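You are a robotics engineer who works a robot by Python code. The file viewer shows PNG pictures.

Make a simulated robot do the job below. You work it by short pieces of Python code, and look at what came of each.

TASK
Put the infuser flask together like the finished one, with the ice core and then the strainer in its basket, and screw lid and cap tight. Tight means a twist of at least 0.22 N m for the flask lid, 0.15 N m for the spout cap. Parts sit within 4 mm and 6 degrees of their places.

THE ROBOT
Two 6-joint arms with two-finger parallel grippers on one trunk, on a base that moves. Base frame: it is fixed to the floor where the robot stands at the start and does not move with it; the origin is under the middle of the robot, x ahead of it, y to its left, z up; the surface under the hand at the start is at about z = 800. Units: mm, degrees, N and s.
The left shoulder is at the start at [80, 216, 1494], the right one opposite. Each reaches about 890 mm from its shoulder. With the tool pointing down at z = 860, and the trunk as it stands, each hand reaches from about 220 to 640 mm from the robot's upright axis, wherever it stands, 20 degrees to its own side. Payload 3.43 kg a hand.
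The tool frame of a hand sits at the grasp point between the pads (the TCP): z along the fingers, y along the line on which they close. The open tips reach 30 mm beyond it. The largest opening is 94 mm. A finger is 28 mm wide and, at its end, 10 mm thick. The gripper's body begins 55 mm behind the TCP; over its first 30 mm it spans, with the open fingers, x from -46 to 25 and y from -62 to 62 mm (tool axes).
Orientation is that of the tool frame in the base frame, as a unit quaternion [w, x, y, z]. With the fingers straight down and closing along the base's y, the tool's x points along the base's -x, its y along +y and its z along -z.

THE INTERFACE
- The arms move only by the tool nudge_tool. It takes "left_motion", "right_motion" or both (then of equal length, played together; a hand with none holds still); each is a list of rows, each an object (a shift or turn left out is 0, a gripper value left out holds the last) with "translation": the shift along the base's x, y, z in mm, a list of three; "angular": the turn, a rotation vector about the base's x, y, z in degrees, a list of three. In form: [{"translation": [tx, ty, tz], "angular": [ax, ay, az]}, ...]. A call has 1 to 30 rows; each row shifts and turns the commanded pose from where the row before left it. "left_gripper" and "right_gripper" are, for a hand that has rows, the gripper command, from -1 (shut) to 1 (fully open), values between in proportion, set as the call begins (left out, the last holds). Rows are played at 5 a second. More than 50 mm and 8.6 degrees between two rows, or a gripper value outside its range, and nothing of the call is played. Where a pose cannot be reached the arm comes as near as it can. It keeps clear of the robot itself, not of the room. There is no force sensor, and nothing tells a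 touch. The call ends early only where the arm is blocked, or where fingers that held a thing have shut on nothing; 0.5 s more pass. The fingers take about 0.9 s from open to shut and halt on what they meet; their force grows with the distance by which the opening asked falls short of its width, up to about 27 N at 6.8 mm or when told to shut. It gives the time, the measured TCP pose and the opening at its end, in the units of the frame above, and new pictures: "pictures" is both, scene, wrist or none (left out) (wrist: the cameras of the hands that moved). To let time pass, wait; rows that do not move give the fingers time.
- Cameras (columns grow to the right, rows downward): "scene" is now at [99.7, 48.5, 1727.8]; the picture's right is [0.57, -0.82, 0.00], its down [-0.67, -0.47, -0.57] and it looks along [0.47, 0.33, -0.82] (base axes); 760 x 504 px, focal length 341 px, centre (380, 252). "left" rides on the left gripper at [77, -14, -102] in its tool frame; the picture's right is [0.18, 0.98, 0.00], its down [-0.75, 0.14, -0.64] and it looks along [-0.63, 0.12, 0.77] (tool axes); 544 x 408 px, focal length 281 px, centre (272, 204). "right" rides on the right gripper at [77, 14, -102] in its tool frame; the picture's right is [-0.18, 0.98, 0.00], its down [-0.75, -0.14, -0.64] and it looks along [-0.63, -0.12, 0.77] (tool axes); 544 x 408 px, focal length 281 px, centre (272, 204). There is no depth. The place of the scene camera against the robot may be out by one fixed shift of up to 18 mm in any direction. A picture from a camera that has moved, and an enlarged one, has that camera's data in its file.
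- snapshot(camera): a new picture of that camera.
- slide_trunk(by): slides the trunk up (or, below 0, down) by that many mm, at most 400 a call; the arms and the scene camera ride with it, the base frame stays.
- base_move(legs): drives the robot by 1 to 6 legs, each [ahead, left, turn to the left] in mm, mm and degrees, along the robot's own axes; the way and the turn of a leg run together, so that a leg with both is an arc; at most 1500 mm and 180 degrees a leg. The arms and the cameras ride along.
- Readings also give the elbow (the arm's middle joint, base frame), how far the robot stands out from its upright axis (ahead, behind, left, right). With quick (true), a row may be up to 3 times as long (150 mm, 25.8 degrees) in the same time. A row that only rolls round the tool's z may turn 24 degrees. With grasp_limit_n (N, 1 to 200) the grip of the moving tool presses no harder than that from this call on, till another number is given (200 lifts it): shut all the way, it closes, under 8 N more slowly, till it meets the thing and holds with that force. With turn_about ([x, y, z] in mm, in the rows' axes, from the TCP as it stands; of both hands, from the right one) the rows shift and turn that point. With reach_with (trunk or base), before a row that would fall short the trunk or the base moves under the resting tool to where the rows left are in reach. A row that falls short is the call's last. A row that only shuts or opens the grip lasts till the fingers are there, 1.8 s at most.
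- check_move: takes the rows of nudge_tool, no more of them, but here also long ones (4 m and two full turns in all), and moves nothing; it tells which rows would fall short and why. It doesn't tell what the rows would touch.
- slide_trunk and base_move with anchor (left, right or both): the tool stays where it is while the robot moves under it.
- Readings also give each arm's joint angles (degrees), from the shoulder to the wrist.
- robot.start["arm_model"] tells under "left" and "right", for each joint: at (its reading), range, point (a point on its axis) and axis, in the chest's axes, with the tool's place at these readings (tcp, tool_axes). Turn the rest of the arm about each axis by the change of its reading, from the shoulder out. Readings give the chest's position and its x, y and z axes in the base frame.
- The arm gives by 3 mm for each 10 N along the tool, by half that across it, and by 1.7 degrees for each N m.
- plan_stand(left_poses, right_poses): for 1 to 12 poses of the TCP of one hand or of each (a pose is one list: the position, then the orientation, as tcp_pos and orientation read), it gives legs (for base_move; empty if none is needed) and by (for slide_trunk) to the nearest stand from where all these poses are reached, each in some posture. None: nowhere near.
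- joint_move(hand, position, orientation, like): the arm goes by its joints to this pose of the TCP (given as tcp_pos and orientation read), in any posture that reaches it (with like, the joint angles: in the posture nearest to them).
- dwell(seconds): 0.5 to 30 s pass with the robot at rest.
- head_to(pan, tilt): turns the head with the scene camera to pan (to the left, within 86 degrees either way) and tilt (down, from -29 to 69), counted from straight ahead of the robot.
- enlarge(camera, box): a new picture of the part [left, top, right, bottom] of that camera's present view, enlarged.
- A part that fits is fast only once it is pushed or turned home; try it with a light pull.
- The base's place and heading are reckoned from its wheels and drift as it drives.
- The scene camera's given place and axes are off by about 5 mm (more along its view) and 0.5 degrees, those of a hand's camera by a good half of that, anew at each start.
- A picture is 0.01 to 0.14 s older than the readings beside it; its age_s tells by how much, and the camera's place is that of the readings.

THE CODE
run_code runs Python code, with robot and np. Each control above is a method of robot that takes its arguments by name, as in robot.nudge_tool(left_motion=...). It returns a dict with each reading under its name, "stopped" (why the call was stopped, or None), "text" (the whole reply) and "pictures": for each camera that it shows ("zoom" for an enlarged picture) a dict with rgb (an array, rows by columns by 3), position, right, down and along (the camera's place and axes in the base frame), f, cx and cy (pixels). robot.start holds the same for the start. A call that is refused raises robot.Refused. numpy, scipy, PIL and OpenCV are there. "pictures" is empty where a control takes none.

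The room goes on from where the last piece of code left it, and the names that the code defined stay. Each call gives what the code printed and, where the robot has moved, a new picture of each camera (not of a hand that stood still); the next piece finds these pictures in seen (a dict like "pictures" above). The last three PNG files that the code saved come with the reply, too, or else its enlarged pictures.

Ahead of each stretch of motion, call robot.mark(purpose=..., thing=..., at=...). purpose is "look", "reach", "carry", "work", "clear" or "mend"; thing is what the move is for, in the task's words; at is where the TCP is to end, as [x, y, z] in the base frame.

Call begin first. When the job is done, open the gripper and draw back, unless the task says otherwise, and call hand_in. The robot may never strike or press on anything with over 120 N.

Request:
begin()

```text
The code runs in /workdir/runs/start0.
t: 0.0
left_tcp_pos: [433.0, 503.8, 998.8]
left_orientation: [0.0, 0.0, 1.0, 0.001]
left_finger_gap: 94.2
left_joint angles: [39.3, 16.6, 0.0, 88.6, 0.0, -105.2, -39.3]
left_elbow: [188.0, 304.9, 1155.5]
right_tcp_pos: [561.1, 107.1, 1148.4]
right_orientation: [0.0, 0.0, 1.0, 0.001]
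right_finger_gap: 94.3
right_joint angles: [-33.9, 43.1, 0.0, 71.7, 0.0, -114.8, 33.9]
right_elbow: [309.2, -61.1, 1255.4]
trunk travel left (down, up): [-825.0, 15.0]
robot x, y, heading: [-4.0, 1.4, 0.2]
stands out: [614.0, 332.0, 566.0, 312.0]
chest position: [-0.8, 0.2, 1494.1]
chest axes: [[1.0, 0.0, -0.0002], [0.0, 1.0, -0.0001], [0.0002, 0.0001, 1.0]]
head pan, tilt: [34.8, 55.0]
at 0 s; pictures: scene, right, left
```

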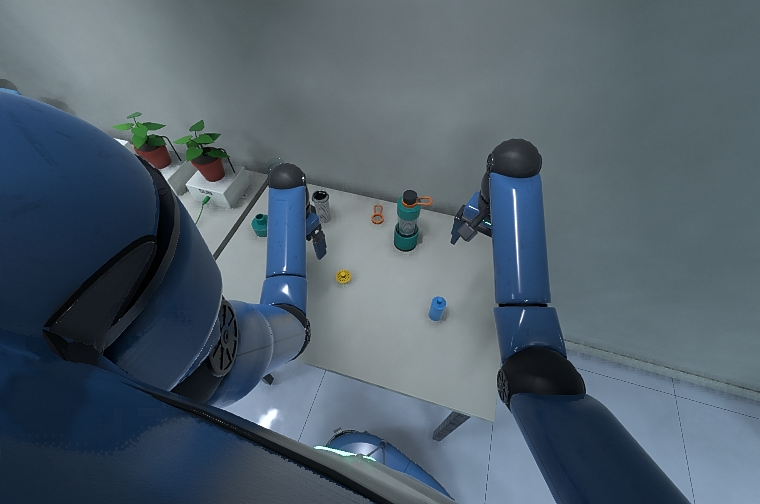

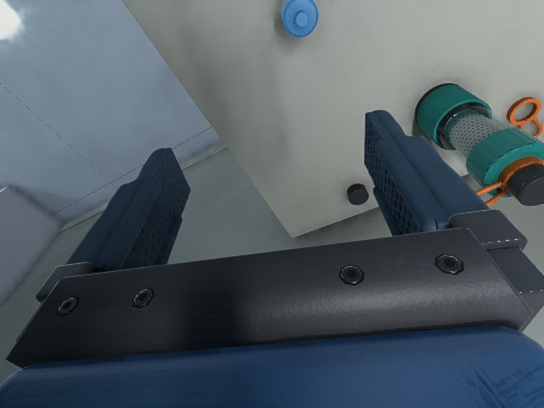

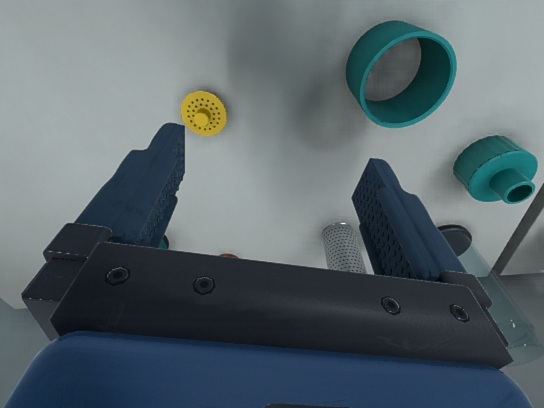

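```python
from PIL import Image
print(robot.start.keys())
print(robot.start['text'] if 'text' in robot.start else '')
print(robot.start['arm_model'])
for k,p in robot.start['pictures'].items():
    print(k,{a:b for a,b in p.items() if a!='rgb'})
S0=robot.start['pictures']
z1=robot.enlarge(camera='scene',box=[350,170,470,260])['pictures']['zoom']
z2=robot.enlarge(camera='scene',box=[230,140,370,260])['pictures']['zoom']
z3=robot.enlarge(camera='right',box=[400,70,544,220])['pictures']['zoom']
```

```text
dict_keys(['stopped', 'text', 't', 'left_tcp_pos', 'left_orientation', 'left_finger_gap', 'left_joint angles', 'left_elbow', 'right_tcp_pos', 'right_orientation', 'right_finger_gap', 'right_joint angles', 'right_elbow', 'trunk travel left (down, up)', 'robot x, y, heading', 'stands out', 'chest position', 'chest axes', 'head pan, tilt', 'pictures', 'arm_model'])
t: 0.0
left_tcp_pos: [433.0, 503.8, 998.8]
left_orientation: [0.0, 0.0, 1.0, 0.001]
left_finger_gap: 94.2
left_joint angles: [39.3, 16.6, 0.0, 88.6, 0.0, -105.2, -39.3]
left_elbow: [188.0, 304.9, 1155.5]
right_tcp_pos: [561.1, 107.1, 1148.4]
right_orientation: [0.0, 0.0, 1.0, 0.001]
right_finger_gap: 94.3
right_joint angles: [-33.9, 43.1, 0.0, 71.7, 0.0, -114.8, 33.9]
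right_elbow: [309.2, -61.1, 1255.4]
trunk travel left (down, up): [-825.0, 15.0]
robot x, y, heading: [-4.0, 1.4, 0.2]
stands out: [614.0, 332.0, 566.0, 312.0]
chest position: [-0.8, 0.2, 1494.1]
chest axes: [[1.0, 0.0, -0.0002], [0.0, 1.0, -0.0001], [0.0002, 0.0001, 1.0]]
head pan, tilt: [34.8, 55.0]
{'left': {'at': [39.3, 16.6, 0.0, 88.65, 0.0, -105.24, -39.3], 'range': [[-107.0, 107.0], [-66.0, 124.0], [0.0, 0.0], [2.0, 147.0], [-164.0, 164.0], [-115.0, 115.0], [-172.0, 172.0]], 'point': [[79.6, 215.4, 102.1], [79.6, 215.4, 0.3], [103.7, 235.1, -103.9], [187.3, 303.5, -336.5], [270.7, 371.8, -345.4], [431.9, 503.7, -288.6], [431.9, 503.7, -358.6]], 'axis': [[-0.0002, -0.0001, 1.0], [0.6334, -0.7738, 0.0], [0.0, 0.0, 0.0], [0.6334, -0.7738, 0.0], [-0.7465, -0.6111, -0.2632], [0.6334, -0.7738, 0.0], [-0.0002, -0.0002, 1.0]], 'slides': [False, False, False, False, False, False, False], 'tcp': [431.9, 503.8, -493.6], 'tool_axes': [[-1.0, 0.0, -0.0002], [0.0, 1.0, 0.0002], [0.0002, 0.0002, -1.0]]}, 'right': {'at': [-33.91, 43.12, 0.0, 71.67, 0.0, -114.78, 33.91], 'range': [[-107.0, 107.0], [-66.0, 124.0], [0.0, 0.0], [2.0, 147.0], [-164.0, 164.0], [-115.0, 115.0], [-172.0, 172.0]], 'point': [[79.6, -215.9, 102.1], [79.6, -215.8, 0.2], [141.3, -174.4, -79.1], [307.7, -62.5, -239.0], [397.1, -2.4, -230.0], [559.8, 107.0, -139.4], [559.8, 107.0, -209.4]], 'axis': [[0.0002, 0.0001, -1.0], [0.5579, -0.8299, 0.0], [0.0, 0.0, 0.0], [0.5579, -0.8299, 0.0], [0.7534, 0.5064, 0.4195], [0.5579, -0.8299, 0.0001], [0.0004, 0.0001, -1.0]], 'slides': [False, False, False, False, False, False, False], 'tcp': [559.9, 107.0, -344.4], 'tool_axes': [[-1.0, 0.0, -0.0004], [0.0, 1.0, 0.0001], [0.0004, 0.0001, -1.0]]}}
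scene {'position': array([  99.7,   48.5, 1727.8]), 'right': array([ 0.5714, -0.8207,  0.    ]), 'down': array([-0.6728, -0.4684, -0.5727]), 'along': array([ 0.47  ,  0.3272, -0.8198]), 'f': 340.9, 'cx': 380.0, 'cy': 252.0, 'age_s': 0.098}
right {'position': array([ 482.7,  121.1, 1250.1]), 'right': array([ 1.842e-01,  9.829e-01, -8.000e-04]), 'down': array([ 0.7542, -0.1408,  0.6413]), 'along': array([ 0.6303, -0.1187, -0.7673]), 'f': 281.4, 'cx': 272.0, 'cy': 204.0, 'age_s': 0.109}
left {'position': array([ 355.4,  489.5, 1102.6]), 'right': array([-0.1853,  0.9827,  0.0018]), 'down': array([0.7533, 0.1409, 0.6423]), 'along': array([ 0.6309,  0.1204, -0.7665]), 'f': 281.4, 'cx': 272.0, 'cy': 204.0, 'age_s': 0.108}
at 0 s; pictures: 002_zoom.png, 003_zoom.png, 004_zoom.png
```

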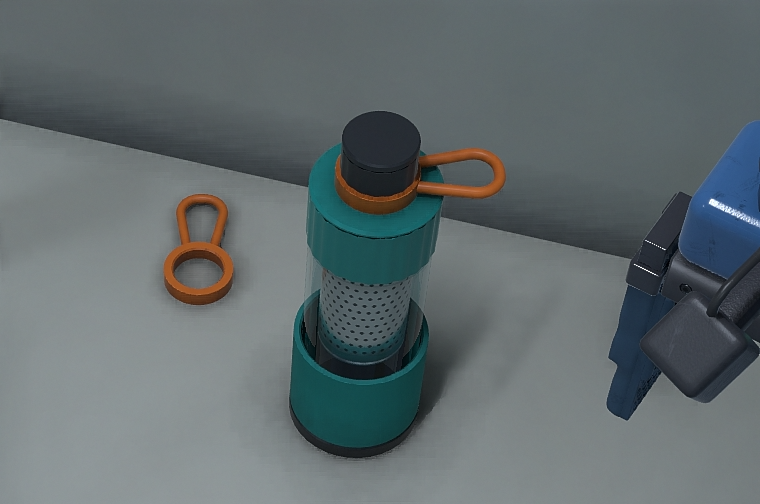

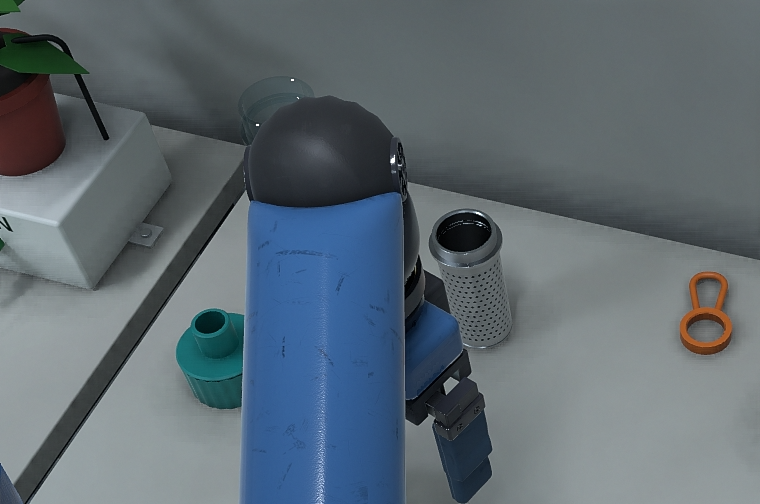

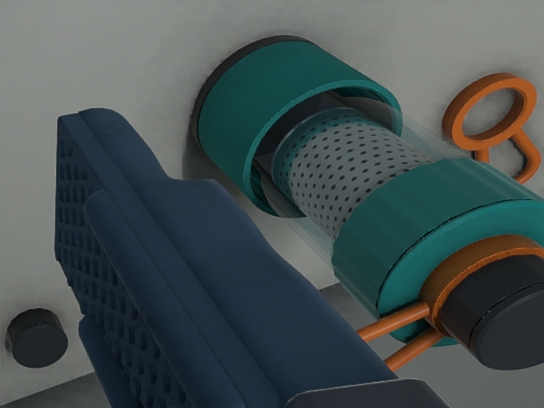

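```python
z4=robot.enlarge(camera='left',box=[330,0,544,220])['pictures']['zoom']
z5=robot.enlarge(camera='left',box=[400,200,544,380])['pictures']['zoom']
z6=robot.enlarge(camera='left',box=[160,75,250,150])['pictures']['zoom']
print({a:b for a,b in z6.items() if a!='rgb'}, z6['rgb'].shape)
```

```text
{'position': array([ 355.4,  489.5, 1102.6]), 'right': array([-0.1853,  0.9827,  0.0018]), 'down': array([0.7533, 0.1409, 0.6423]), 'along': array([ 0.6309,  0.1204, -0.7665]), 'f': 1531.1, 'cx': 636.5, 'cy': 701.8, 'age_s': 0.108} (408, 544, 3)
at 0 s; pictures: 005_zoom.png, 006_zoom.png, 007_zoom.png
```

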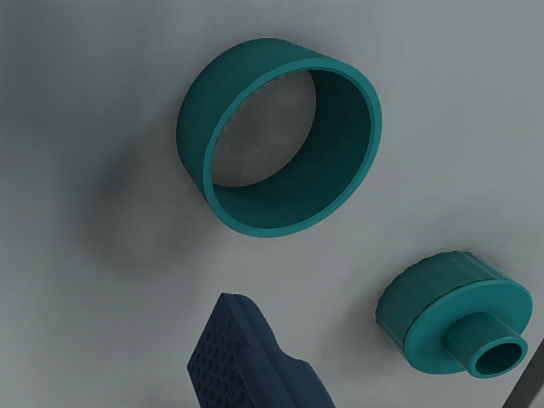

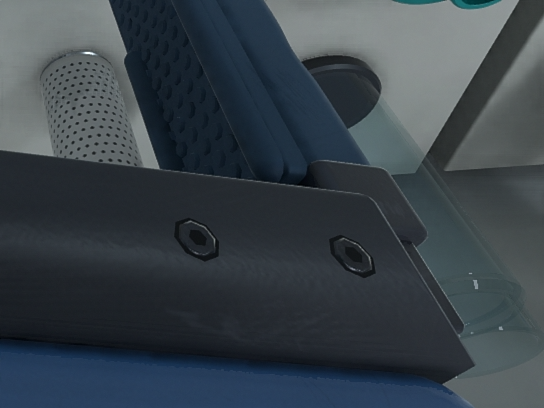

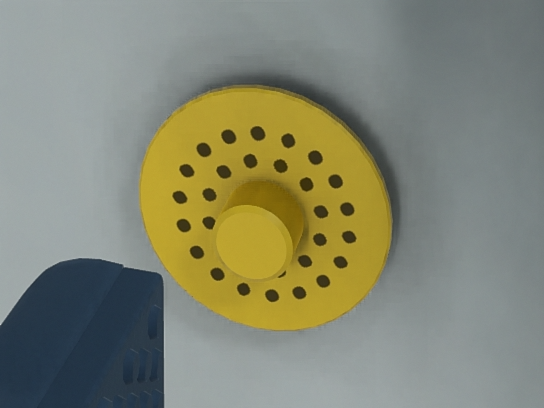

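```python
z7=robot.enlarge(camera='scene',box=[400,280,476,332])['pictures']['zoom']
z8=robot.enlarge(camera='scene',box=[310,252,386,302])['pictures']['zoom']
z9=robot.enlarge(camera='right',box=[255,0,345,68])['pictures']['zoom']
```

```text
at 0 s; pictures: 008_zoom.png, 009_zoom.png, 010_zoom.png
```

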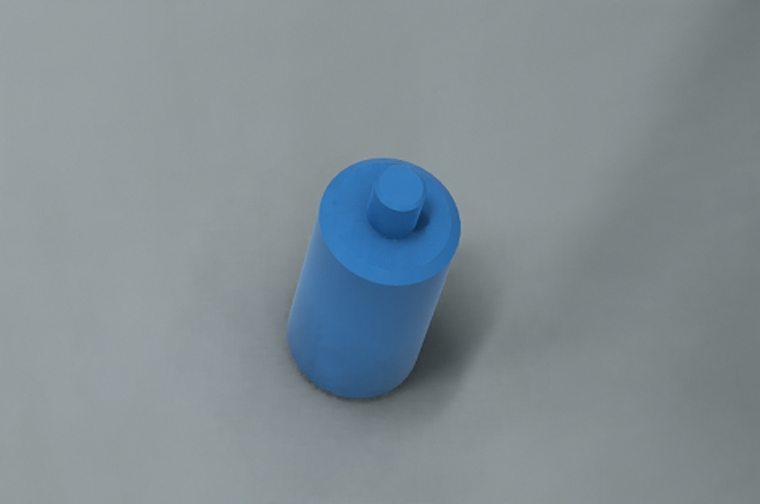

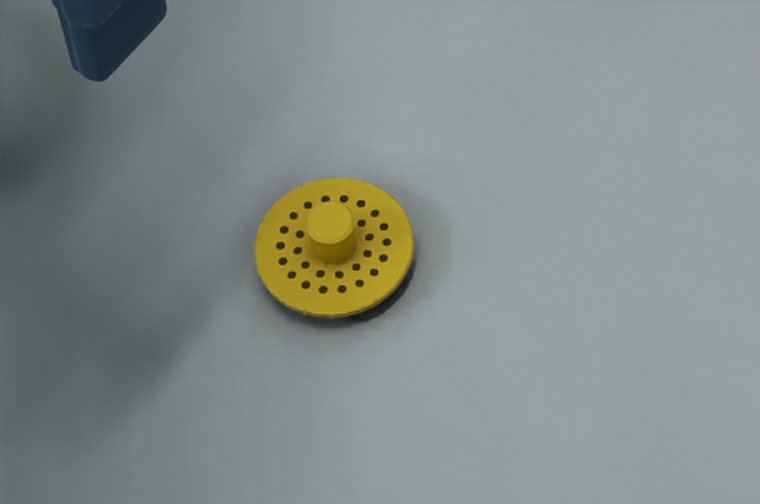

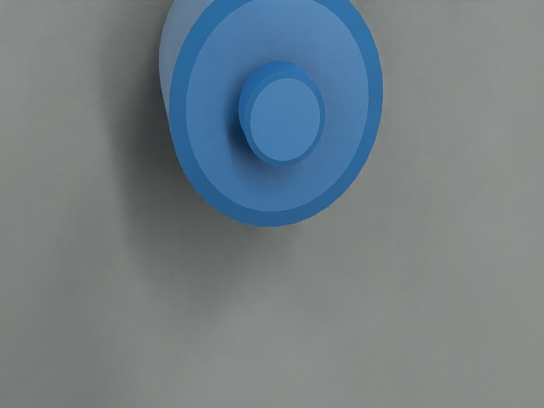

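```python
import cv2
from scipy.spatial.transform import Rotation as Rot
from scipy.optimize import least_squares
def ray(c,u,v):
    d=np.array(c['along'])+np.array(c['right'])*(u-c['cx'])/c['f']+np.array(c['down'])*(v-c['cy'])/c['f']
    return np.array(c['position'],float),d/np.linalg.norm(d)
def onz(c,u,v,z):
    o,d=ray(c,u,v); return o+d*(z-o[2])/d[2]
def proj(c,P):
    P=np.atleast_2d(P)-np.array(c['position'])
    w=P@np.array(c['along'])
    return np.stack([c['cx']+c['f']*(P@np.array(c['right']))/w,c['cy']+c['f']*(P@np.array(c['down']))/w],1)
def tri(*obs):
    A=np.zeros((3,3));b=np.zeros(3);R=[]
    for c,u,v in obs:
        o,d=ray(c,u,v);M=np.eye(3)-np.outer(d,d);A+=M;b+=M@o;R.append((o,M))
    p=np.linalg.solve(A,b)
    return p.round(1),[round(float(np.linalg.norm(M@(p-o))),1) for o,M in R]
np.set_printoptions(suppress=True,precision=2,linewidth=150)
print('strainer knob',tri((z6,253,242),(z8,330,220)))
print('ice knob',tri((z7,399,187),(z9,285,119)))
print('model cap',tri((z1,381,139),(z3,519,331)))
print('loop',tri((z1,199,267),(z3,490,112)))
print('lid spout',tri((z2,211,321),(z4,498,357)))
print('basket bottom',onz(z2,483,323,800),onz(z5,79,80,800))
print('bottle bottom',onz(z5,335,92,800))
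print('sleeve bottom',onz(z4,249,120,800))
print('cap',onz(z3,38,345,820))
```

```text
strainer knob (array([474.5, 445.1, 848.8]), [0.2, 0.2])
ice knob (array([524.2, 147.8, 929.2]), [5.4, 5.4])
model cap (array([741.8, 388.4, 987.9]), [4.2, 4.2])
loop (array([753.4, 515.4, 780.8]), [8.4, 8.4])
lid spout (array([513.3, 852.4, 809.2]), [4.2, 4.2])
basket bottom [643.91 669.16 800.  ] [647.52 650.43 800.  ]
bottle bottom [626.29 829.64 800.  ]
sleeve bottom [406.73 613.74 800.  ]
cap [848.86 222.65 820.  ]
at 0 s; pictures: none, as the robot has not moved
```

```python
sc=S0['scene'];cl=S0['left'];cr=S0['right']
for n,(u,v) in dict(fr=(494,420),f2=(300,362),back1=(310,183),back2=(455,215),bl=(268,174),l2=(215,260)).items(): print(n,onz(sc,u,v,800))
for n,(u,v) in dict(br=(291,237),r2=(123,0),back=(378,207)).items(): print(n,onz(cr,u,v,800))
for n,(u,v) in dict(bl=(488,274),l=(544,182)).items(): print(n,onz(cl,u,v,800))
def topview(c,z,x0=0,x1=1100,y0=-200,y1=1200,s=0.7):
    H=int((x1-x0)*s);W=int((y1-y0)*s)
    X=x1-np.arange(H)/s;Y=y1-np.arange(W)/s
    XX,YY=np.meshgrid(X,Y,indexing='ij')
    uv=proj(c,np.stack([XX.ravel(),YY.ravel(),np.full(XX.size,z)],1)).astype(np.float32)
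    im=cv2.remap(np.ascontiguousarray(c['rgb']),uv[:,0].reshape(H,W),uv[:,1].reshape(H,W),cv2.INTER_LINEAR)
    for x in range(x0,x1,100):
        cv2.line(im,(0,int((x1-x)*s)),(W,int((x1-x)*s)),(255,255,0),1);cv2.putText(im,str(x),(0,int((x1-x)*s)-2),0,0.4,(255,255,255))
    for y in range(y0,y1,100):
        cv2.line(im,(int((y1-y)*s),0),(int((y1-y)*s),H),(255,255,0),1);cv2.putText(im,str(y),(int((y1-y)*s)-28,12),0,0.4,(255,255,255))
    return im
Image.fromarray(topview(sc,800)).save('top.png')
Image.fromarray(sc['rgb']).resize((1520,1008),Image.LANCZOS).save('big.png')
```

```text
fr [ 377.12 -101.43  800.  ]
f2 [209.43 388.97 800.  ]
back1 [744.06 826.89 800.  ]
back2 [918.63 290.33 800.  ]
bl [687.3  996.84 800.  ]
l2 [297.51 842.9  800.  ]
br [958.18  76.33 800.  ]
r2 [477.59 -75.15 800.  ]
back [901.42 269.04 800.  ]
bl [693.35 944.27 800.  ]
l [501.28 882.8  800.  ]
at 0 s; pictures: top.png, big.png
```

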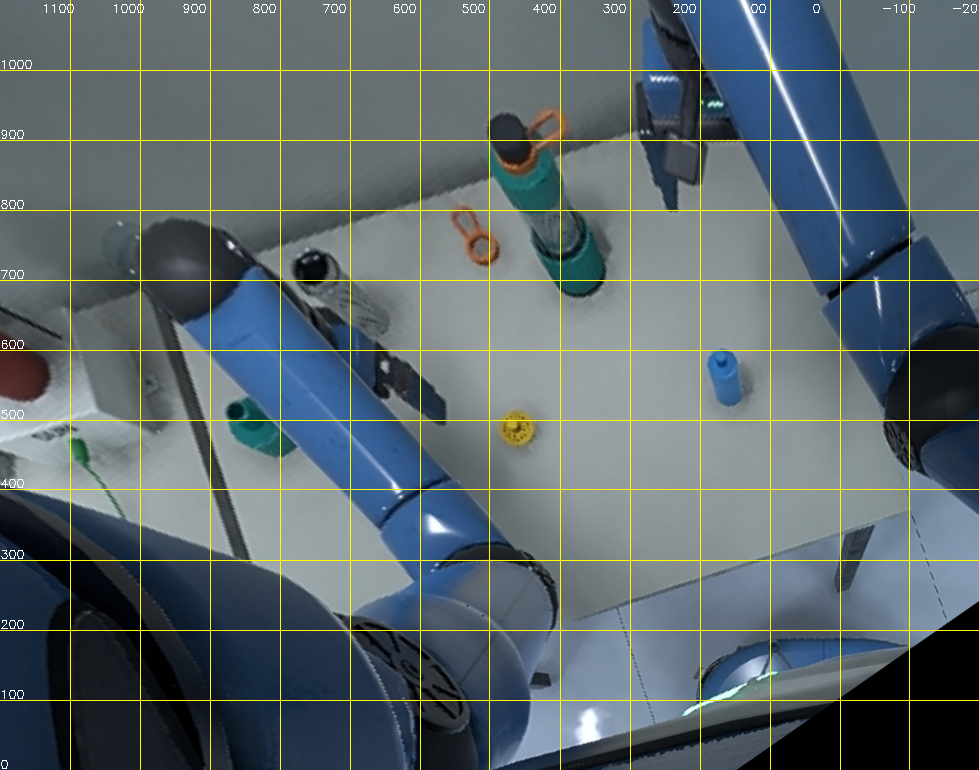

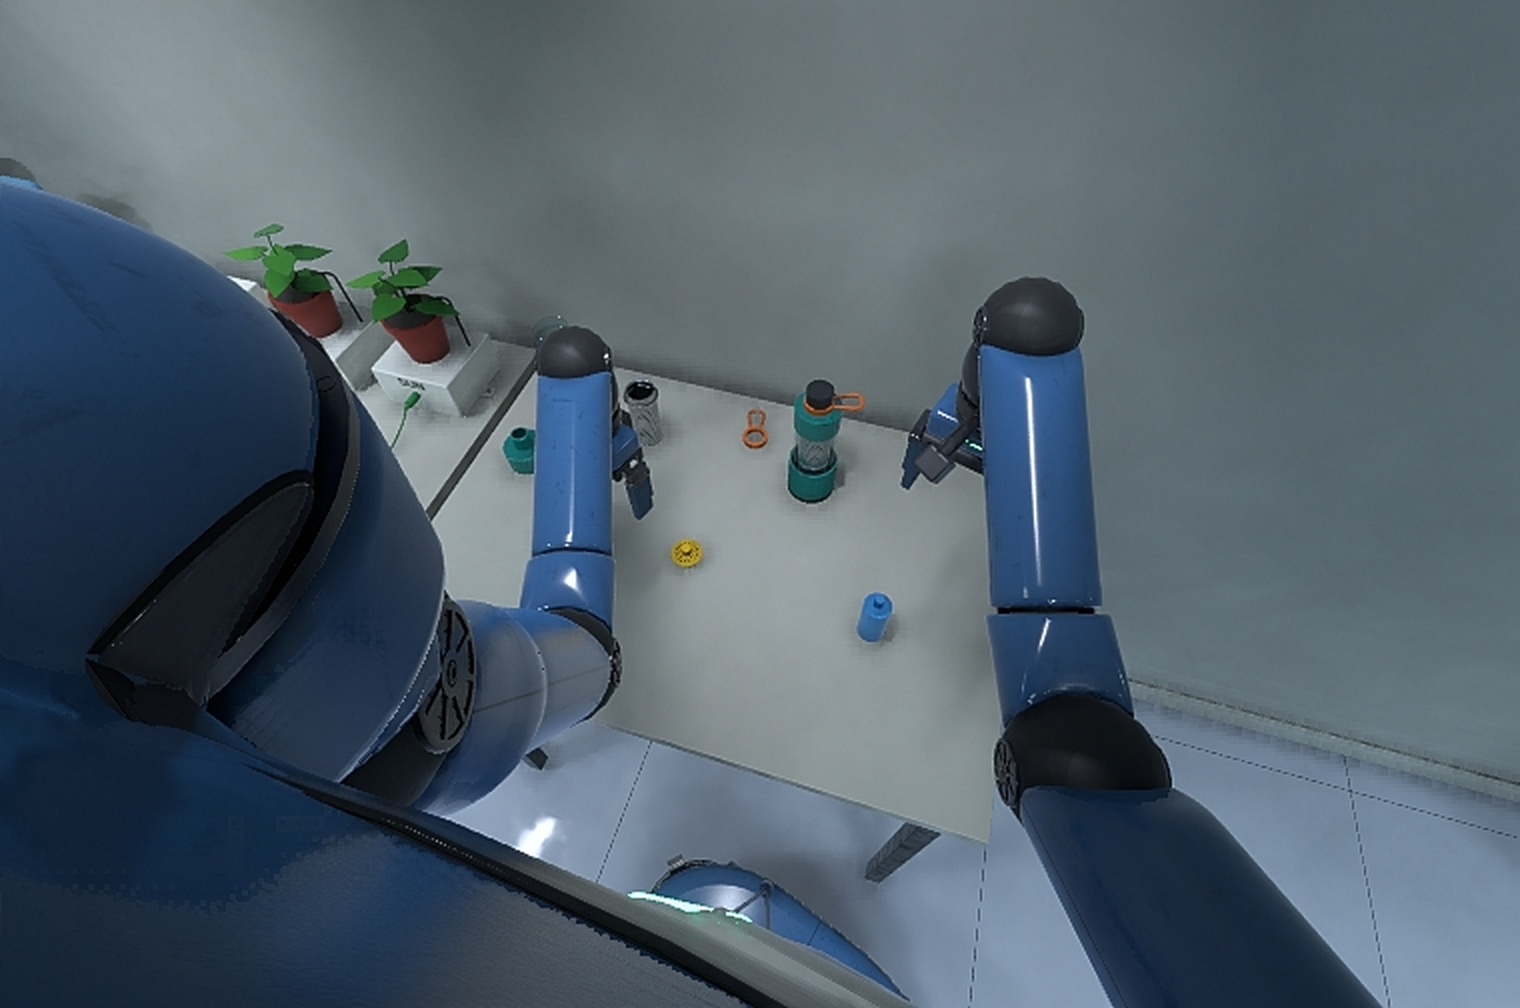

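```python
TH=np.radians(18.3)
EA=np.array([np.cos(TH),np.sin(TH),0]);EB=np.array([-np.sin(TH),np.cos(TH),0]);EZ=np.array([0,0,1.])
def ab(p): return np.array([p[0]*EA[0]+p[1]*EA[1],p[0]*EB[0]+p[1]*EB[1]])
def xy(a,b,z=0): return a*EA+b*EB+z*EZ
def Rq(q): return Rot.from_quat([q[1],q[2],q[3],q[0]])
def qR(R):
    x,y,z,w=R.as_quat(); return [float(w),float(x),float(y),float(z)]
RD=Rq([0,0,1,0])
def Rdown(yaw): return Rot.from_euler('z',yaw,degrees=True)*RD
def pose(p,R): return [float(v) for v in p]+qR(R)
for a in (800,850,890,930,970,1020):
    r=robot.plan_stand(right_poses=[pose(xy(a,0,840),Rdown(18))])
    print(a,r['text'])
r=robot.plan_stand(right_poses=[pose([860,225,835],Rdown(18)),pose([540,155,910],Rdown(18))],left_poses=[pose([645,655,920],Rdown(18)),pose([745,510,830],Rdown(18)),pose([490,800,840],Rdown(18))])
print(r['text'])
```

```text
800 legs: [[75.0, 150.0, 0.0], [0.0, 0.0, 60.0]]
by: -200.0
850 legs: [[75.0, 225.0, 0.0], [0.0, 0.0, 60.0]]
by: -200.0
890 legs: [[75.0, 150.0, 0.0], [0.0, 0.0, 60.0]]
by: -300.0
930 legs: [[75.0, 300.0, 0.0], [0.0, 0.0, 60.0]]
by: -300.0
970 legs: None
by: None
1020 legs: None
by: None
legs: None
by: None
at 0 s; pictures: scene
```

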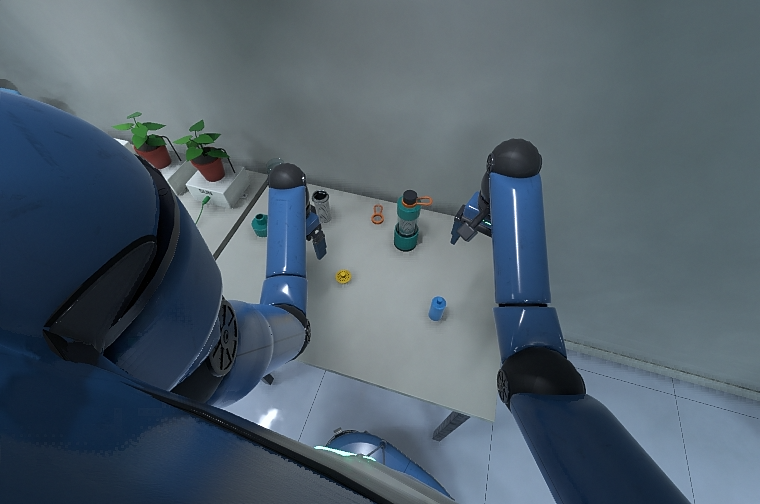

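```python
def zoom(cam,u,v,w=None,k=6):
    W,H=(760,504) if cam=='scene' else (544,408)
    w=W/k;h=H/k
    l=min(max(u-w/2,0),W-w);t=min(max(v-h/2,0),H-h)
    return robot.enlarge(camera=cam,box=[int(round(l)),int(round(t)),int(round(l+w)),int(round(t+h))])['pictures']['zoom']
def show(c,name,box=None,s=2,curves=(),gamma=1.0,grid=True):
    im=c['rgb']
    if box is None: box=[0,0,im.shape[1],im.shape[0]]
    l,t,r,b=box
    im=(255*(im[t:b,l:r]/255.)**gamma).astype(np.uint8)
    im=cv2.resize(im,None,fx=s,fy=s,interpolation=cv2.INTER_CUBIC)
    for i,P in enumerate(curves):
        uv=(proj(c,P)-[l,t])*s-0.5
        for q in uv: cv2.circle(im,(int(round(q[0])),int(round(q[1]))),1,[(255,0,0),(255,255,0),(255,0,255),(0,255,0)][i%4],-1)
    if grid:
        st=20 if s>=2.5 else 50
        for x in range((l//st+1)*st,r,st):
            cv2.line(im,(int((x-l)*s),0),(int((x-l)*s),8),(255,255,255));cv2.putText(im,str(x),(int((x-l)*s)-12,20),0,0.38,(255,255,255))
        for y in range((t//st+1)*st,b,st):
            cv2.line(im,(0,int((y-t)*s)),(8,int((y-t)*s)),(255,255,255));cv2.putText(im,str(y),(10,int((y-t)*s)+4),0,0.38,(255,255,255))
    Image.fromarray(im).save(name)
def circ(x,y,z,r,n=72):
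    t=np.linspace(0,2*np.pi,n,endpoint=False)
    return np.stack([x+r*np.cos(t),y+r*np.sin(t),np.full(n,z)],1)
zm=zoom('scene',410,220,k=7)
zb=zoom('scene',321,207,k=12)
zl=zoom('scene',378,214,k=16)
show(zm,'m.png',box=[230,10,560,500],s=2.5,gamma=0.7)
show(zb,'b.png',box=[200,10,560,500],s=2,gamma=0.6)
show(zl,'l.png',box=[200,10,560,500],s=2,gamma=0.8)
```

```text
at 0 s; pictures: m.png, b.png, l.png
```

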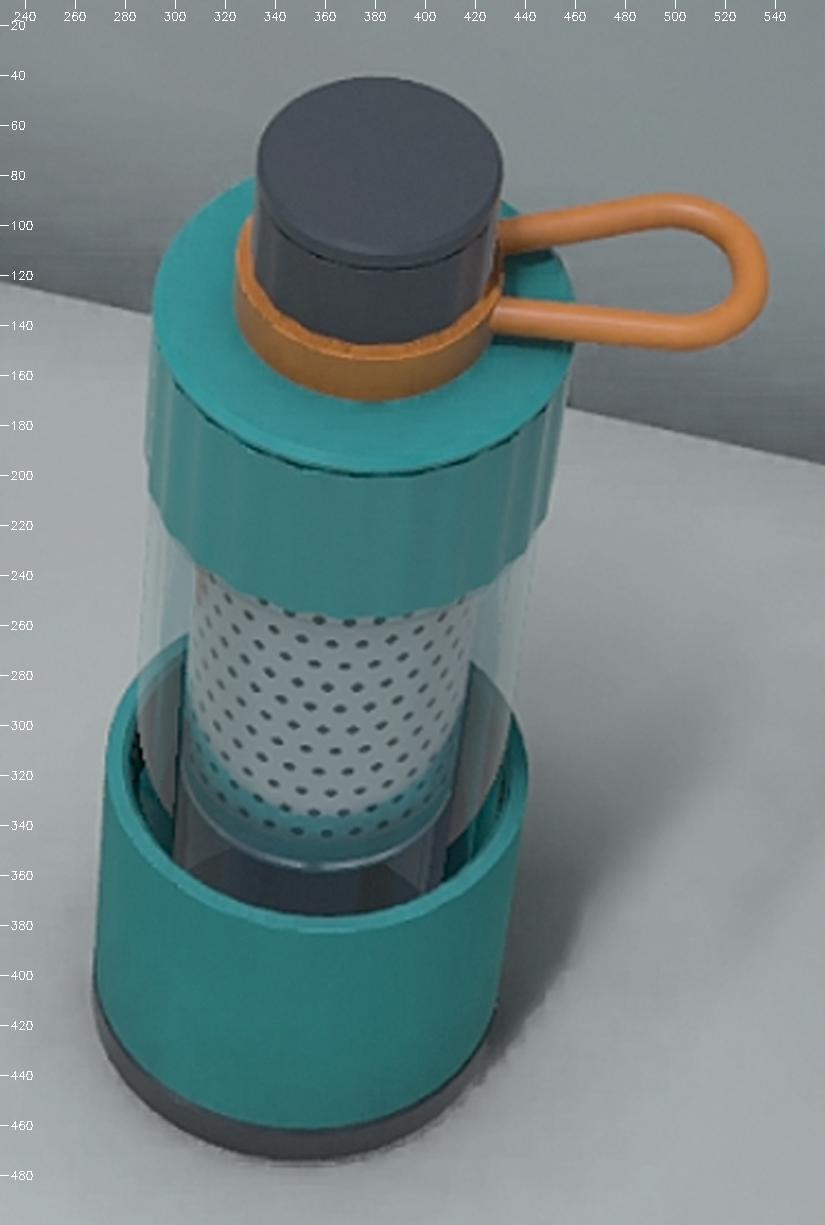

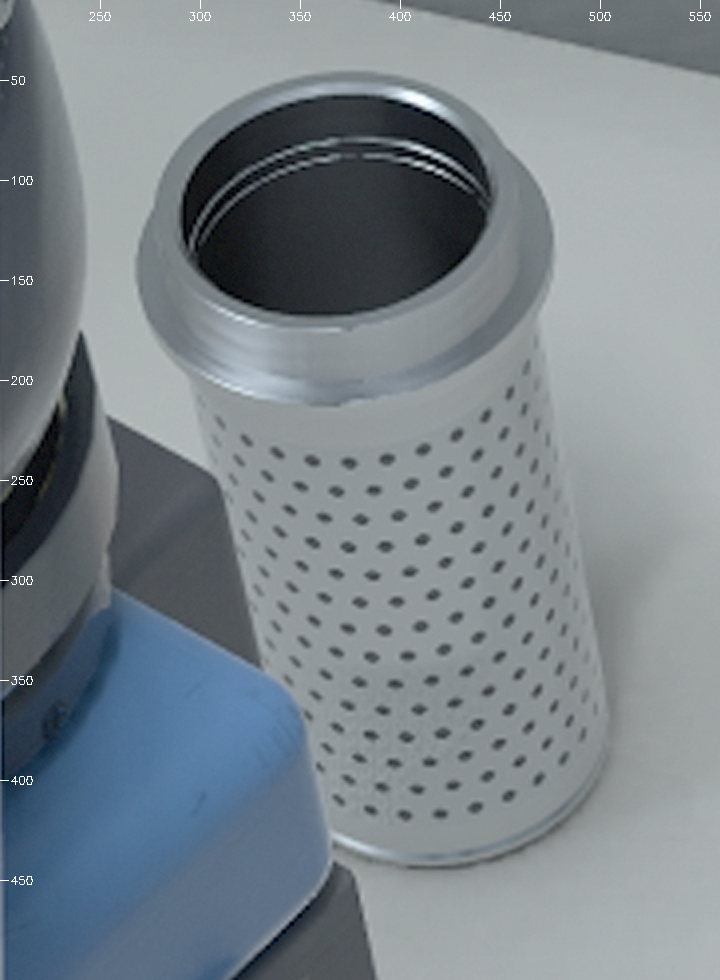

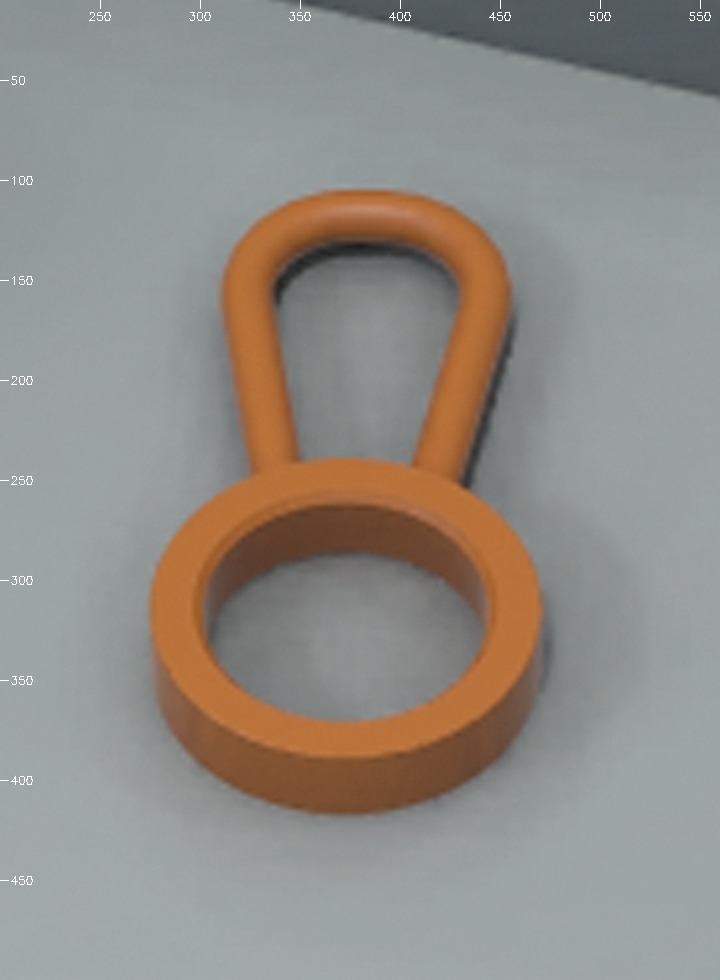

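```python
def D(pts,box=(0,0),s=1): return [(box[0]+u/s,box[1]+v/s) for u,v in pts]
def fitrev(items,init,fixed={},verbose=True):
    # items: (cam, pts, zname, rname); names in init are free, in fixed are fixed; z = z0 + value
    names=list(init)
    def res(x):
        P=dict(fixed);P.update(zip(names,x));out=[]
        for c,pts,zn,rn in items:
            z=P.get('z0',0)+(P[zn] if isinstance(zn,str) else zn); r=P[rn] if isinstance(rn,str) else rn
            for u,v in pts:
                p=onz(c,u,v,z);out.append(np.hypot(p[0]-P['x'],p[1]-P['y'])-r)
        return np.array(out)
    s=least_squares(res,[init[n] for n in names])
    P={n:round(float(v),1) for n,v in zip(names,s.x)}
    if verbose: print(P,'rms',round(float(np.sqrt(np.mean(s.fun**2))),2))
    return P
m=lambda p:D(p,(230,10),2.5)
print('model');Pm=fitrev([
(zm,m([(93,1000),(120,1075),(200,1140),(310,1161),(400,1140),(470,1085)]),0,'rs'),
(zm,m([(97,985),(130,1058),(200,1108),(310,1131),(400,1113),(470,1060),(497,1000)]),'zf','rs'),
(zm,m([(107,760),(130,840),(200,905),(320,933),(420,913),(500,855),(528,780),(515,715),(150,662)]),'zs','rs'),
(zm,m([(124,760),(145,830),(210,890),(320,916),(420,896),(485,845),(511,775)]),'zs','rsi'),
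(zm,m([(145,455),(165,530),(230,590),(350,618),(440,605),(520,555),(552,490)]),'zl0','rl'),
(zm,m([(153,310),(178,388),(260,455),(360,476),(460,460),(540,410),(575,320)]),'zl1','rl'),
(zm,m([(236,300),(270,365),(370,401),(450,380),(495,335)]),'zr0','rr'),
(zm,m([(237,260),(270,325),(370,361),(450,343),(497,300)]),'zr1','rr'),
(zm,m([(257,170),(290,105),(380,77),(470,108),(502,170),(470,238),(380,266),(290,236)]),'zc','rc'),
(zm,m([(186,770),(215,828),(315,870),(400,845),(445,785)]),'zb','rb')],
dict(x=715,y=378,rs=40,zf=8,zs=60,rsi=36,zl0=140,zl1=170,rl=36,zr0=175,zr1=185,rr=22,zc=200,rc=20,zb=60,rb=25),dict(z0=800))
m=lambda p:D(p,(200,10),2)
print('basket');Pb=fitrev([
(zb,m([(335,845),(420,868),(500,855),(570,810),(608,745)]),0,'r'),
(zb,m([(137,265),(160,345),(230,395),(310,407),(420,385),(510,325),(553,240),(535,175)]),'zf','rf'),
(zb,m([(160,190),(220,110),(350,72),(460,100),(515,170),(500,240),(420,305),(310,331),(210,305),(163,245)]),'zt','rt'),
(zb,m([(181,215),(230,130),(350,95),(450,122),(492,190),(440,275),(310,315),(220,290)]),'zt','ri')],
dict(x=645,y=660,r=25,zf=100,rf=30,zt=110,rt=25,ri=22),dict(z0=800))
print('loop');Pl=fitrev([
(zl,m([(155,680),(200,765),(345,815),(480,775),(538,680)]),0,'r'),
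(zl,m([(150,605),(200,505),(345,458),(490,508),(542,605),(490,712),(345,758),(200,708)]),'h','r'),
(zl,m([(203,610),(245,535),(345,503),(450,537),(490,610),(450,688),(345,721),(245,688)]),'h','ri')],
dict(x=745,y=510,r=22,h=10,ri=16),dict(z0=800))
print('loop tip',onz(zl,*m([(366,190)])[0],806),onz(zl,*m([(221,295)])[0],805),onz(zl,*m([(512,295)])[0],805))
print('ice');Pi=fitrev([
(z7,[(287,335),(305,377),(355,398),(400,384),(420,355)],0,'r'),
(z7,[(319,215),(340,174),(385,158),(440,180),(461,228),(445,268),(395,286),(340,264)],'h','r'),
(z7,[(367,212),(375,231),(395,239),(415,230)],'h2','rk'),
(z7,[(372,187),(380,168),(399,162),(419,171),(426,189),(418,205),(399,211),(380,204)],'hk','rk')],
dict(x=540,y=155,r=18,h=70,h2=72,rk=7,hk=85),dict(z0=800))
print('sleeve');Ps=fitrev([
(z4,[(176,135),(186,90),(220,52),(265,38),(295,43)],0,'r'),
(z4,[(203,175),(222,115),(270,72),(320,57),(365,78),(382,125),(365,180),(320,222),(265,237),(220,218)],'h','r'),
(z4,[(212,175),(230,120),(275,81),(320,69),(358,88),(371,125),(355,175),(315,213),(265,229),(226,211)],'h','ri'),
(z4,[(214,184),(240,186),(280,168),(308,135),(317,100),(309,72)],0,'ri')],
dict(x=407,y=614,r=40,h=50,ri=36),dict(z0=800))
print('lid');Pd=fitrev([
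(z4,[(376,315),(390,283),(420,260),(460,251)],0,'r'),
(z4,[(404,350),(420,315),(460,287),(500,279),(525,289),(532,310),(440,374),(415,368)],'h','r'),
(z4,[(469,366),(480,347),(510,336),(527,346),(518,366),(488,378)],'hs','rs')],
dict(x=490,y=790,r=36,h=35,hs=60,rs=15),dict(z0=800))
for zz in (805,810,815):
    print('strainer',zz);fitrev([(z6,[(140,190),(170,115),(240,86),(330,118),(385,185),(385,260),(350,310),(285,330),(200,298),(155,245)],0,'r'),(z6,[(215,235),(225,212),(248,205),(280,218),(293,250),(282,274),(260,280),(228,265)],'hk','rk')],dict(x=487,y=450,r=25,hk=10,rk=7),dict(z0=zz))
    fitrev([(z8,[(255,250),(280,197),(340,178),(395,200),(413,245),(390,295),(330,316),(275,295)],0,'r'),(z8,[(306,222),(314,206),(331,200),(348,207),(355,222),(347,238),(330,244),(313,238)],'hk','rk')],dict(x=487,y=450,r=25,hk=10,rk=7),dict(z0=zz))
```

```text
model
{'x': 713.2, 'y': 371.0, 'rs': 38.8, 'zf': 9.8, 'zs': 71.7, 'rsi': 35.3, 'zl0': 154.5, 'zl1': 190.8, 'rl': 35.2, 'zr0': 194.6, 'zr1': 204.1, 'rr': 22.0, 'zc': 225.6, 'rc': 20.6, 'zb': 71.1, 'rb': 23.8} rms 0.33
basket
{'x': 640.7, 'y': 666.5, 'r': 24.8, 'zf': 104.3, 'rf': 29.2, 'zt': 114.1, 'rt': 24.7, 'ri': 21.3} rms 0.44
loop
{'x': 741.6, 'y': 505.8, 'r': 22.0, 'h': 9.6, 'ri': 16.0} rms 0.26
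loop tip [797.49 542.34 806.  ] [775.32 547.21 805.  ] [794.48 519.69 805.  ]
ice
{'x': 539.8, 'y': 156.8, 'r': 20.2, 'h': 77.6, 'h2': 82.2, 'rk': 7.6, 'hk': 98.9} rms 0.3
sleeve
{'x': 407.7, 'y': 614.2, 'r': 38.6, 'h': 58.9, 'ri': 34.1} rms 0.5
lid
{'x': 487.4, 'y': 783.0, 'r': 35.1, 'h': 36.5, 'hs': 65.3, 'rs': 15.5} rms 0.52
strainer 805
{'x': 488.9, 'y': 440.0, 'r': 24.8, 'hk': 13.8, 'rk': 7.5} rms 0.23
{'x': 486.2, 'y': 457.7, 'r': 25.1, 'hk': 14.4, 'rk': 7.8} rms 0.28
strainer 810
{'x': 486.7, 'y': 440.9, 'r': 24.4, 'hk': 13.6, 'rk': 7.4} rms 0.23
{'x': 484.2, 'y': 455.5, 'r': 25.0, 'hk': 14.3, 'rk': 7.8} rms 0.28
strainer 815
{'x': 484.4, 'y': 441.7, 'r': 23.9, 'hk': 13.3, 'rk': 7.3} rms 0.22
{'x': 482.1, 'y': 453.3, 'r': 24.9, 'hk': 14.3, 'rk': 7.7} rms 0.28
at 0 s; pictures: none, as the robot has not moved
```

```python
def stand_of(r):
    if r.get('legs') is None: return None
    x,y,h=-4.0,1.4,0.2
    for a_,l_,t_ in r['legs']:
        hh=np.radians(h);x+=a_*np.cos(hh)-l_*np.sin(hh);y+=a_*np.sin(hh)+l_*np.cos(hh);h+=t_
    return ab([x,y]).round(0),h,r['by']
for hand,a,b in [('right',900,100),('right',930,100),('right',950,150),('left',900,300),('left',930,330),('left',950,400),('left',940,480)]:
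    r=robot.plan_stand(**{hand+'_poses':[pose(xy(a,b,900),Rdown(18))]});print(hand,a,b,stand_of(r))
for a in (760,800,830,860):
  for b in (200,260):
    r=robot.plan_stand(left_poses=[pose(xy(a,b+216,900),Rdown(18))],right_poses=[pose(xy(a,b-216,900),Rdown(18))]);print('both',a,b,stand_of(r))
```

```text
right 900 100 (array([161., 264.]), 60.2, -200.0)
right 930 100 (array([161., 264.]), 60.2, -200.0)
right 950 150 (array([161., 264.]), 60.2, -200.0)
left 900 300 (array([138., 193.]), -29.8, -200.0)
left 930 330 (array([138., 193.]), -29.8, -200.0)
left 950 400 (array([161., 264.]), -14.8, -200.0)
left 940 480 (array([161., 264.]), -14.8, -200.0)
both 760 200 (array([138., 193.]), 15.2, -200.0)
both 760 260 (array([138., 193.]), 15.2, -200.0)
both 800 200 (array([161., 264.]), 15.2, -200.0)
both 800 260 (array([161., 264.]), 15.2, -200.0)
both 830 200 None
both 830 260 None
both 860 200 None
both 860 260 None
at 0 s; pictures: scene
```

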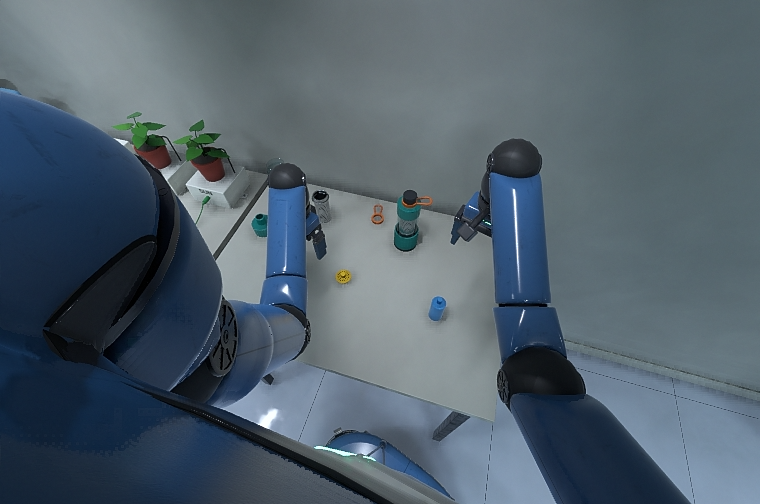

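```python
zg=zoom('scene',475,215,k=6)
zg2=zoom('scene',314,232,k=7)
fl=zoom('left',150,185,k=3);fr_=zoom('left',400,215,k=3)
show(zg,'g1.png',s=1.5,gamma=0.6);show(zg2,'g2.png',s=1.5,gamma=0.6)
Image.fromarray((255*(np.hstack([fl['rgb'],fr_['rgb']])/255.)**0.55).astype(np.uint8)).resize((1632,612),Image.LANCZOS).save('f.png')
```

```text
at 0 s; pictures: g1.png, g2.png, f.png
```

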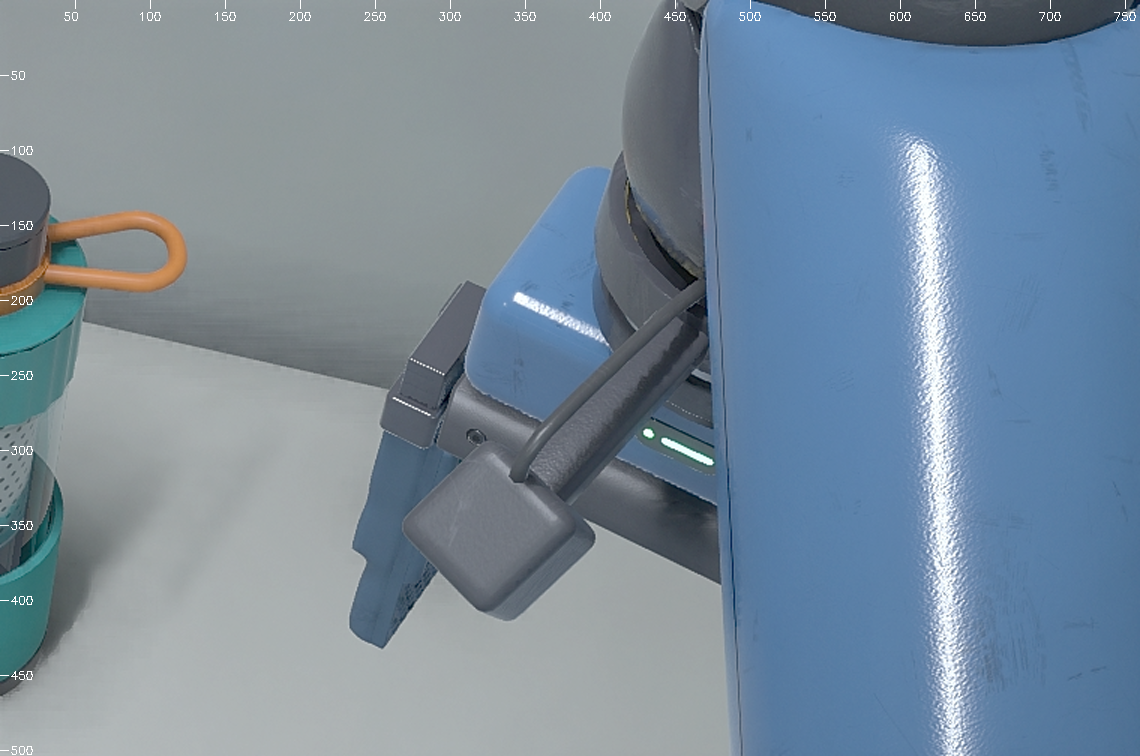

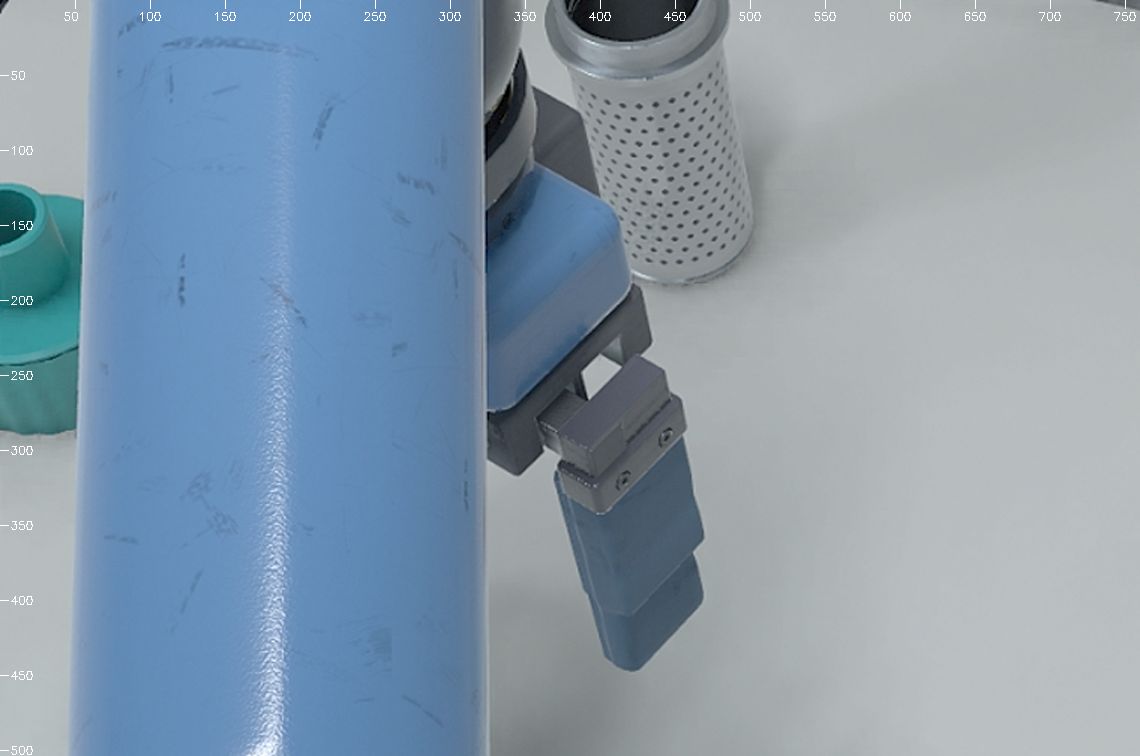

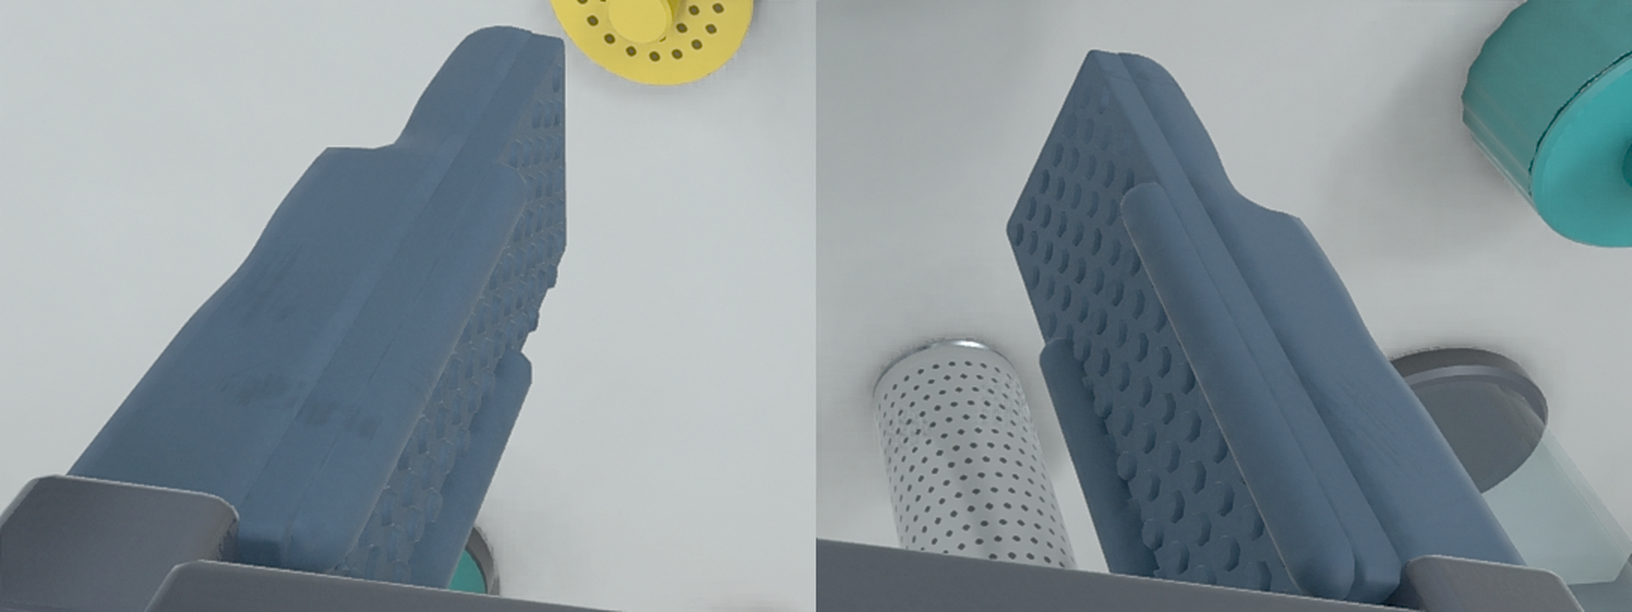

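```python
st=robot.start
def totool(c,p,R):
    Ri=R.inv();d=dict(c)
    d['position']=Ri.apply(np.array(c['position'])-p)
    for k in('right','down','along'): d[k]=Ri.apply(np.array(c[k]))
    return d
pL=np.array(st['left_tcp_pos']);RL=Rq(st['left_orientation']);pR=np.array(st['right_tcp_pos']);RR=Rq(st['right_orientation'])
print(st['left_tcp_pos'],st['left_orientation'])
def ony(c,u,v,y):
    o,d=ray(c,u,v);return o+d*(y-o[1])/d[1]
a_=totool(fl,pL,RL);b_=totool(fr_,pL,RL)
print({k:a_[k].round(4) for k in('position','right','down','along')})
print(ony(a_,375.3,25.3,-47.1),ony(a_,377.3,163,-47.1),ony(b_,182.7,33.3,47.1),ony(b_,126.7,154,47.1))
print('rib ends',ony(b_,(1150-816)/1.5,183/1.5,47.1),ony(b_,(1062-816)/1.5,338/1.5,47.1))
gl=zoom('right',150,190,k=4);gr=zoom('right',395,155,k=4)
hl=zoom('left',165,160,k=4);hr=zoom('left',385,195,k=4)
def fingerpts(g):
    out=[]
    for s in(-1,1):
        out.append(np.array([[x,s*g/2,30] for x in np.linspace(-14,14,15)]+[[x,s*g/2,z] for x in(-14,14) for z in np.arange(-20,30,5)]+[[14,s*(g/2+t),30] for t in range(0,11,2)]))
    return out
show(totool(gl,pR,RR),'a.png',s=1.5,curves=fingerpts(94.3),gamma=0.6);show(totool(gr,pR,RR),'b.png',s=1.5,curves=fingerpts(94.3),gamma=0.6)
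A=np.hstack([np.array(Image.open('a.png')),np.array(Image.open('b.png'))])
show(totool(hl,pL,RL),'a.png',s=1.5,curves=fingerpts(94.3),gamma=0.6);show(totool(hr,pL,RL),'b.png',s=1.5,curves=fingerpts(94.3),gamma=0.6)
B=np.hstack([np.array(Image.open('a.png')),np.array(Image.open('b.png'))])
show(zg,'a.png',box=[200,250,400,500],s=3,curves=[RR.apply(f)+pR for f in fingerpts(94.3)],gamma=0.6);show(zg2,'b.png',box=[320,250,520,500],s=3,curves=[RL.apply(f)+pL for f in fingerpts(94.3)],gamma=0.6)
C=np.hstack([np.array(Image.open('a.png')),np.array(Image.open('b.png'))])
Image.fromarray(A).save('A.png');Image.fromarray(B).save('B.png');Image.fromarray(C).save('C.png')
```

```text
[433.0, 503.8, 998.8] [0.0, 0.0, 1.0, 0.001]
{'position': array([  77.6 ,  -14.09, -103.83]), 'right': array([0.19, 0.98, 0.  ]), 'down': array([-0.75,  0.14, -0.64]), 'along': array([-0.63,  0.12,  0.77])}
[  7.94 -47.1   34.21] [-21.15 -47.1   34.54] [15.75 47.1  17.93] [-10.07  47.1   17.54]
rib ends [14.74 47.1  -5.38] [-6.79 47.1  -4.93]
at 0 s; pictures: A.png, B.png, C.png
```

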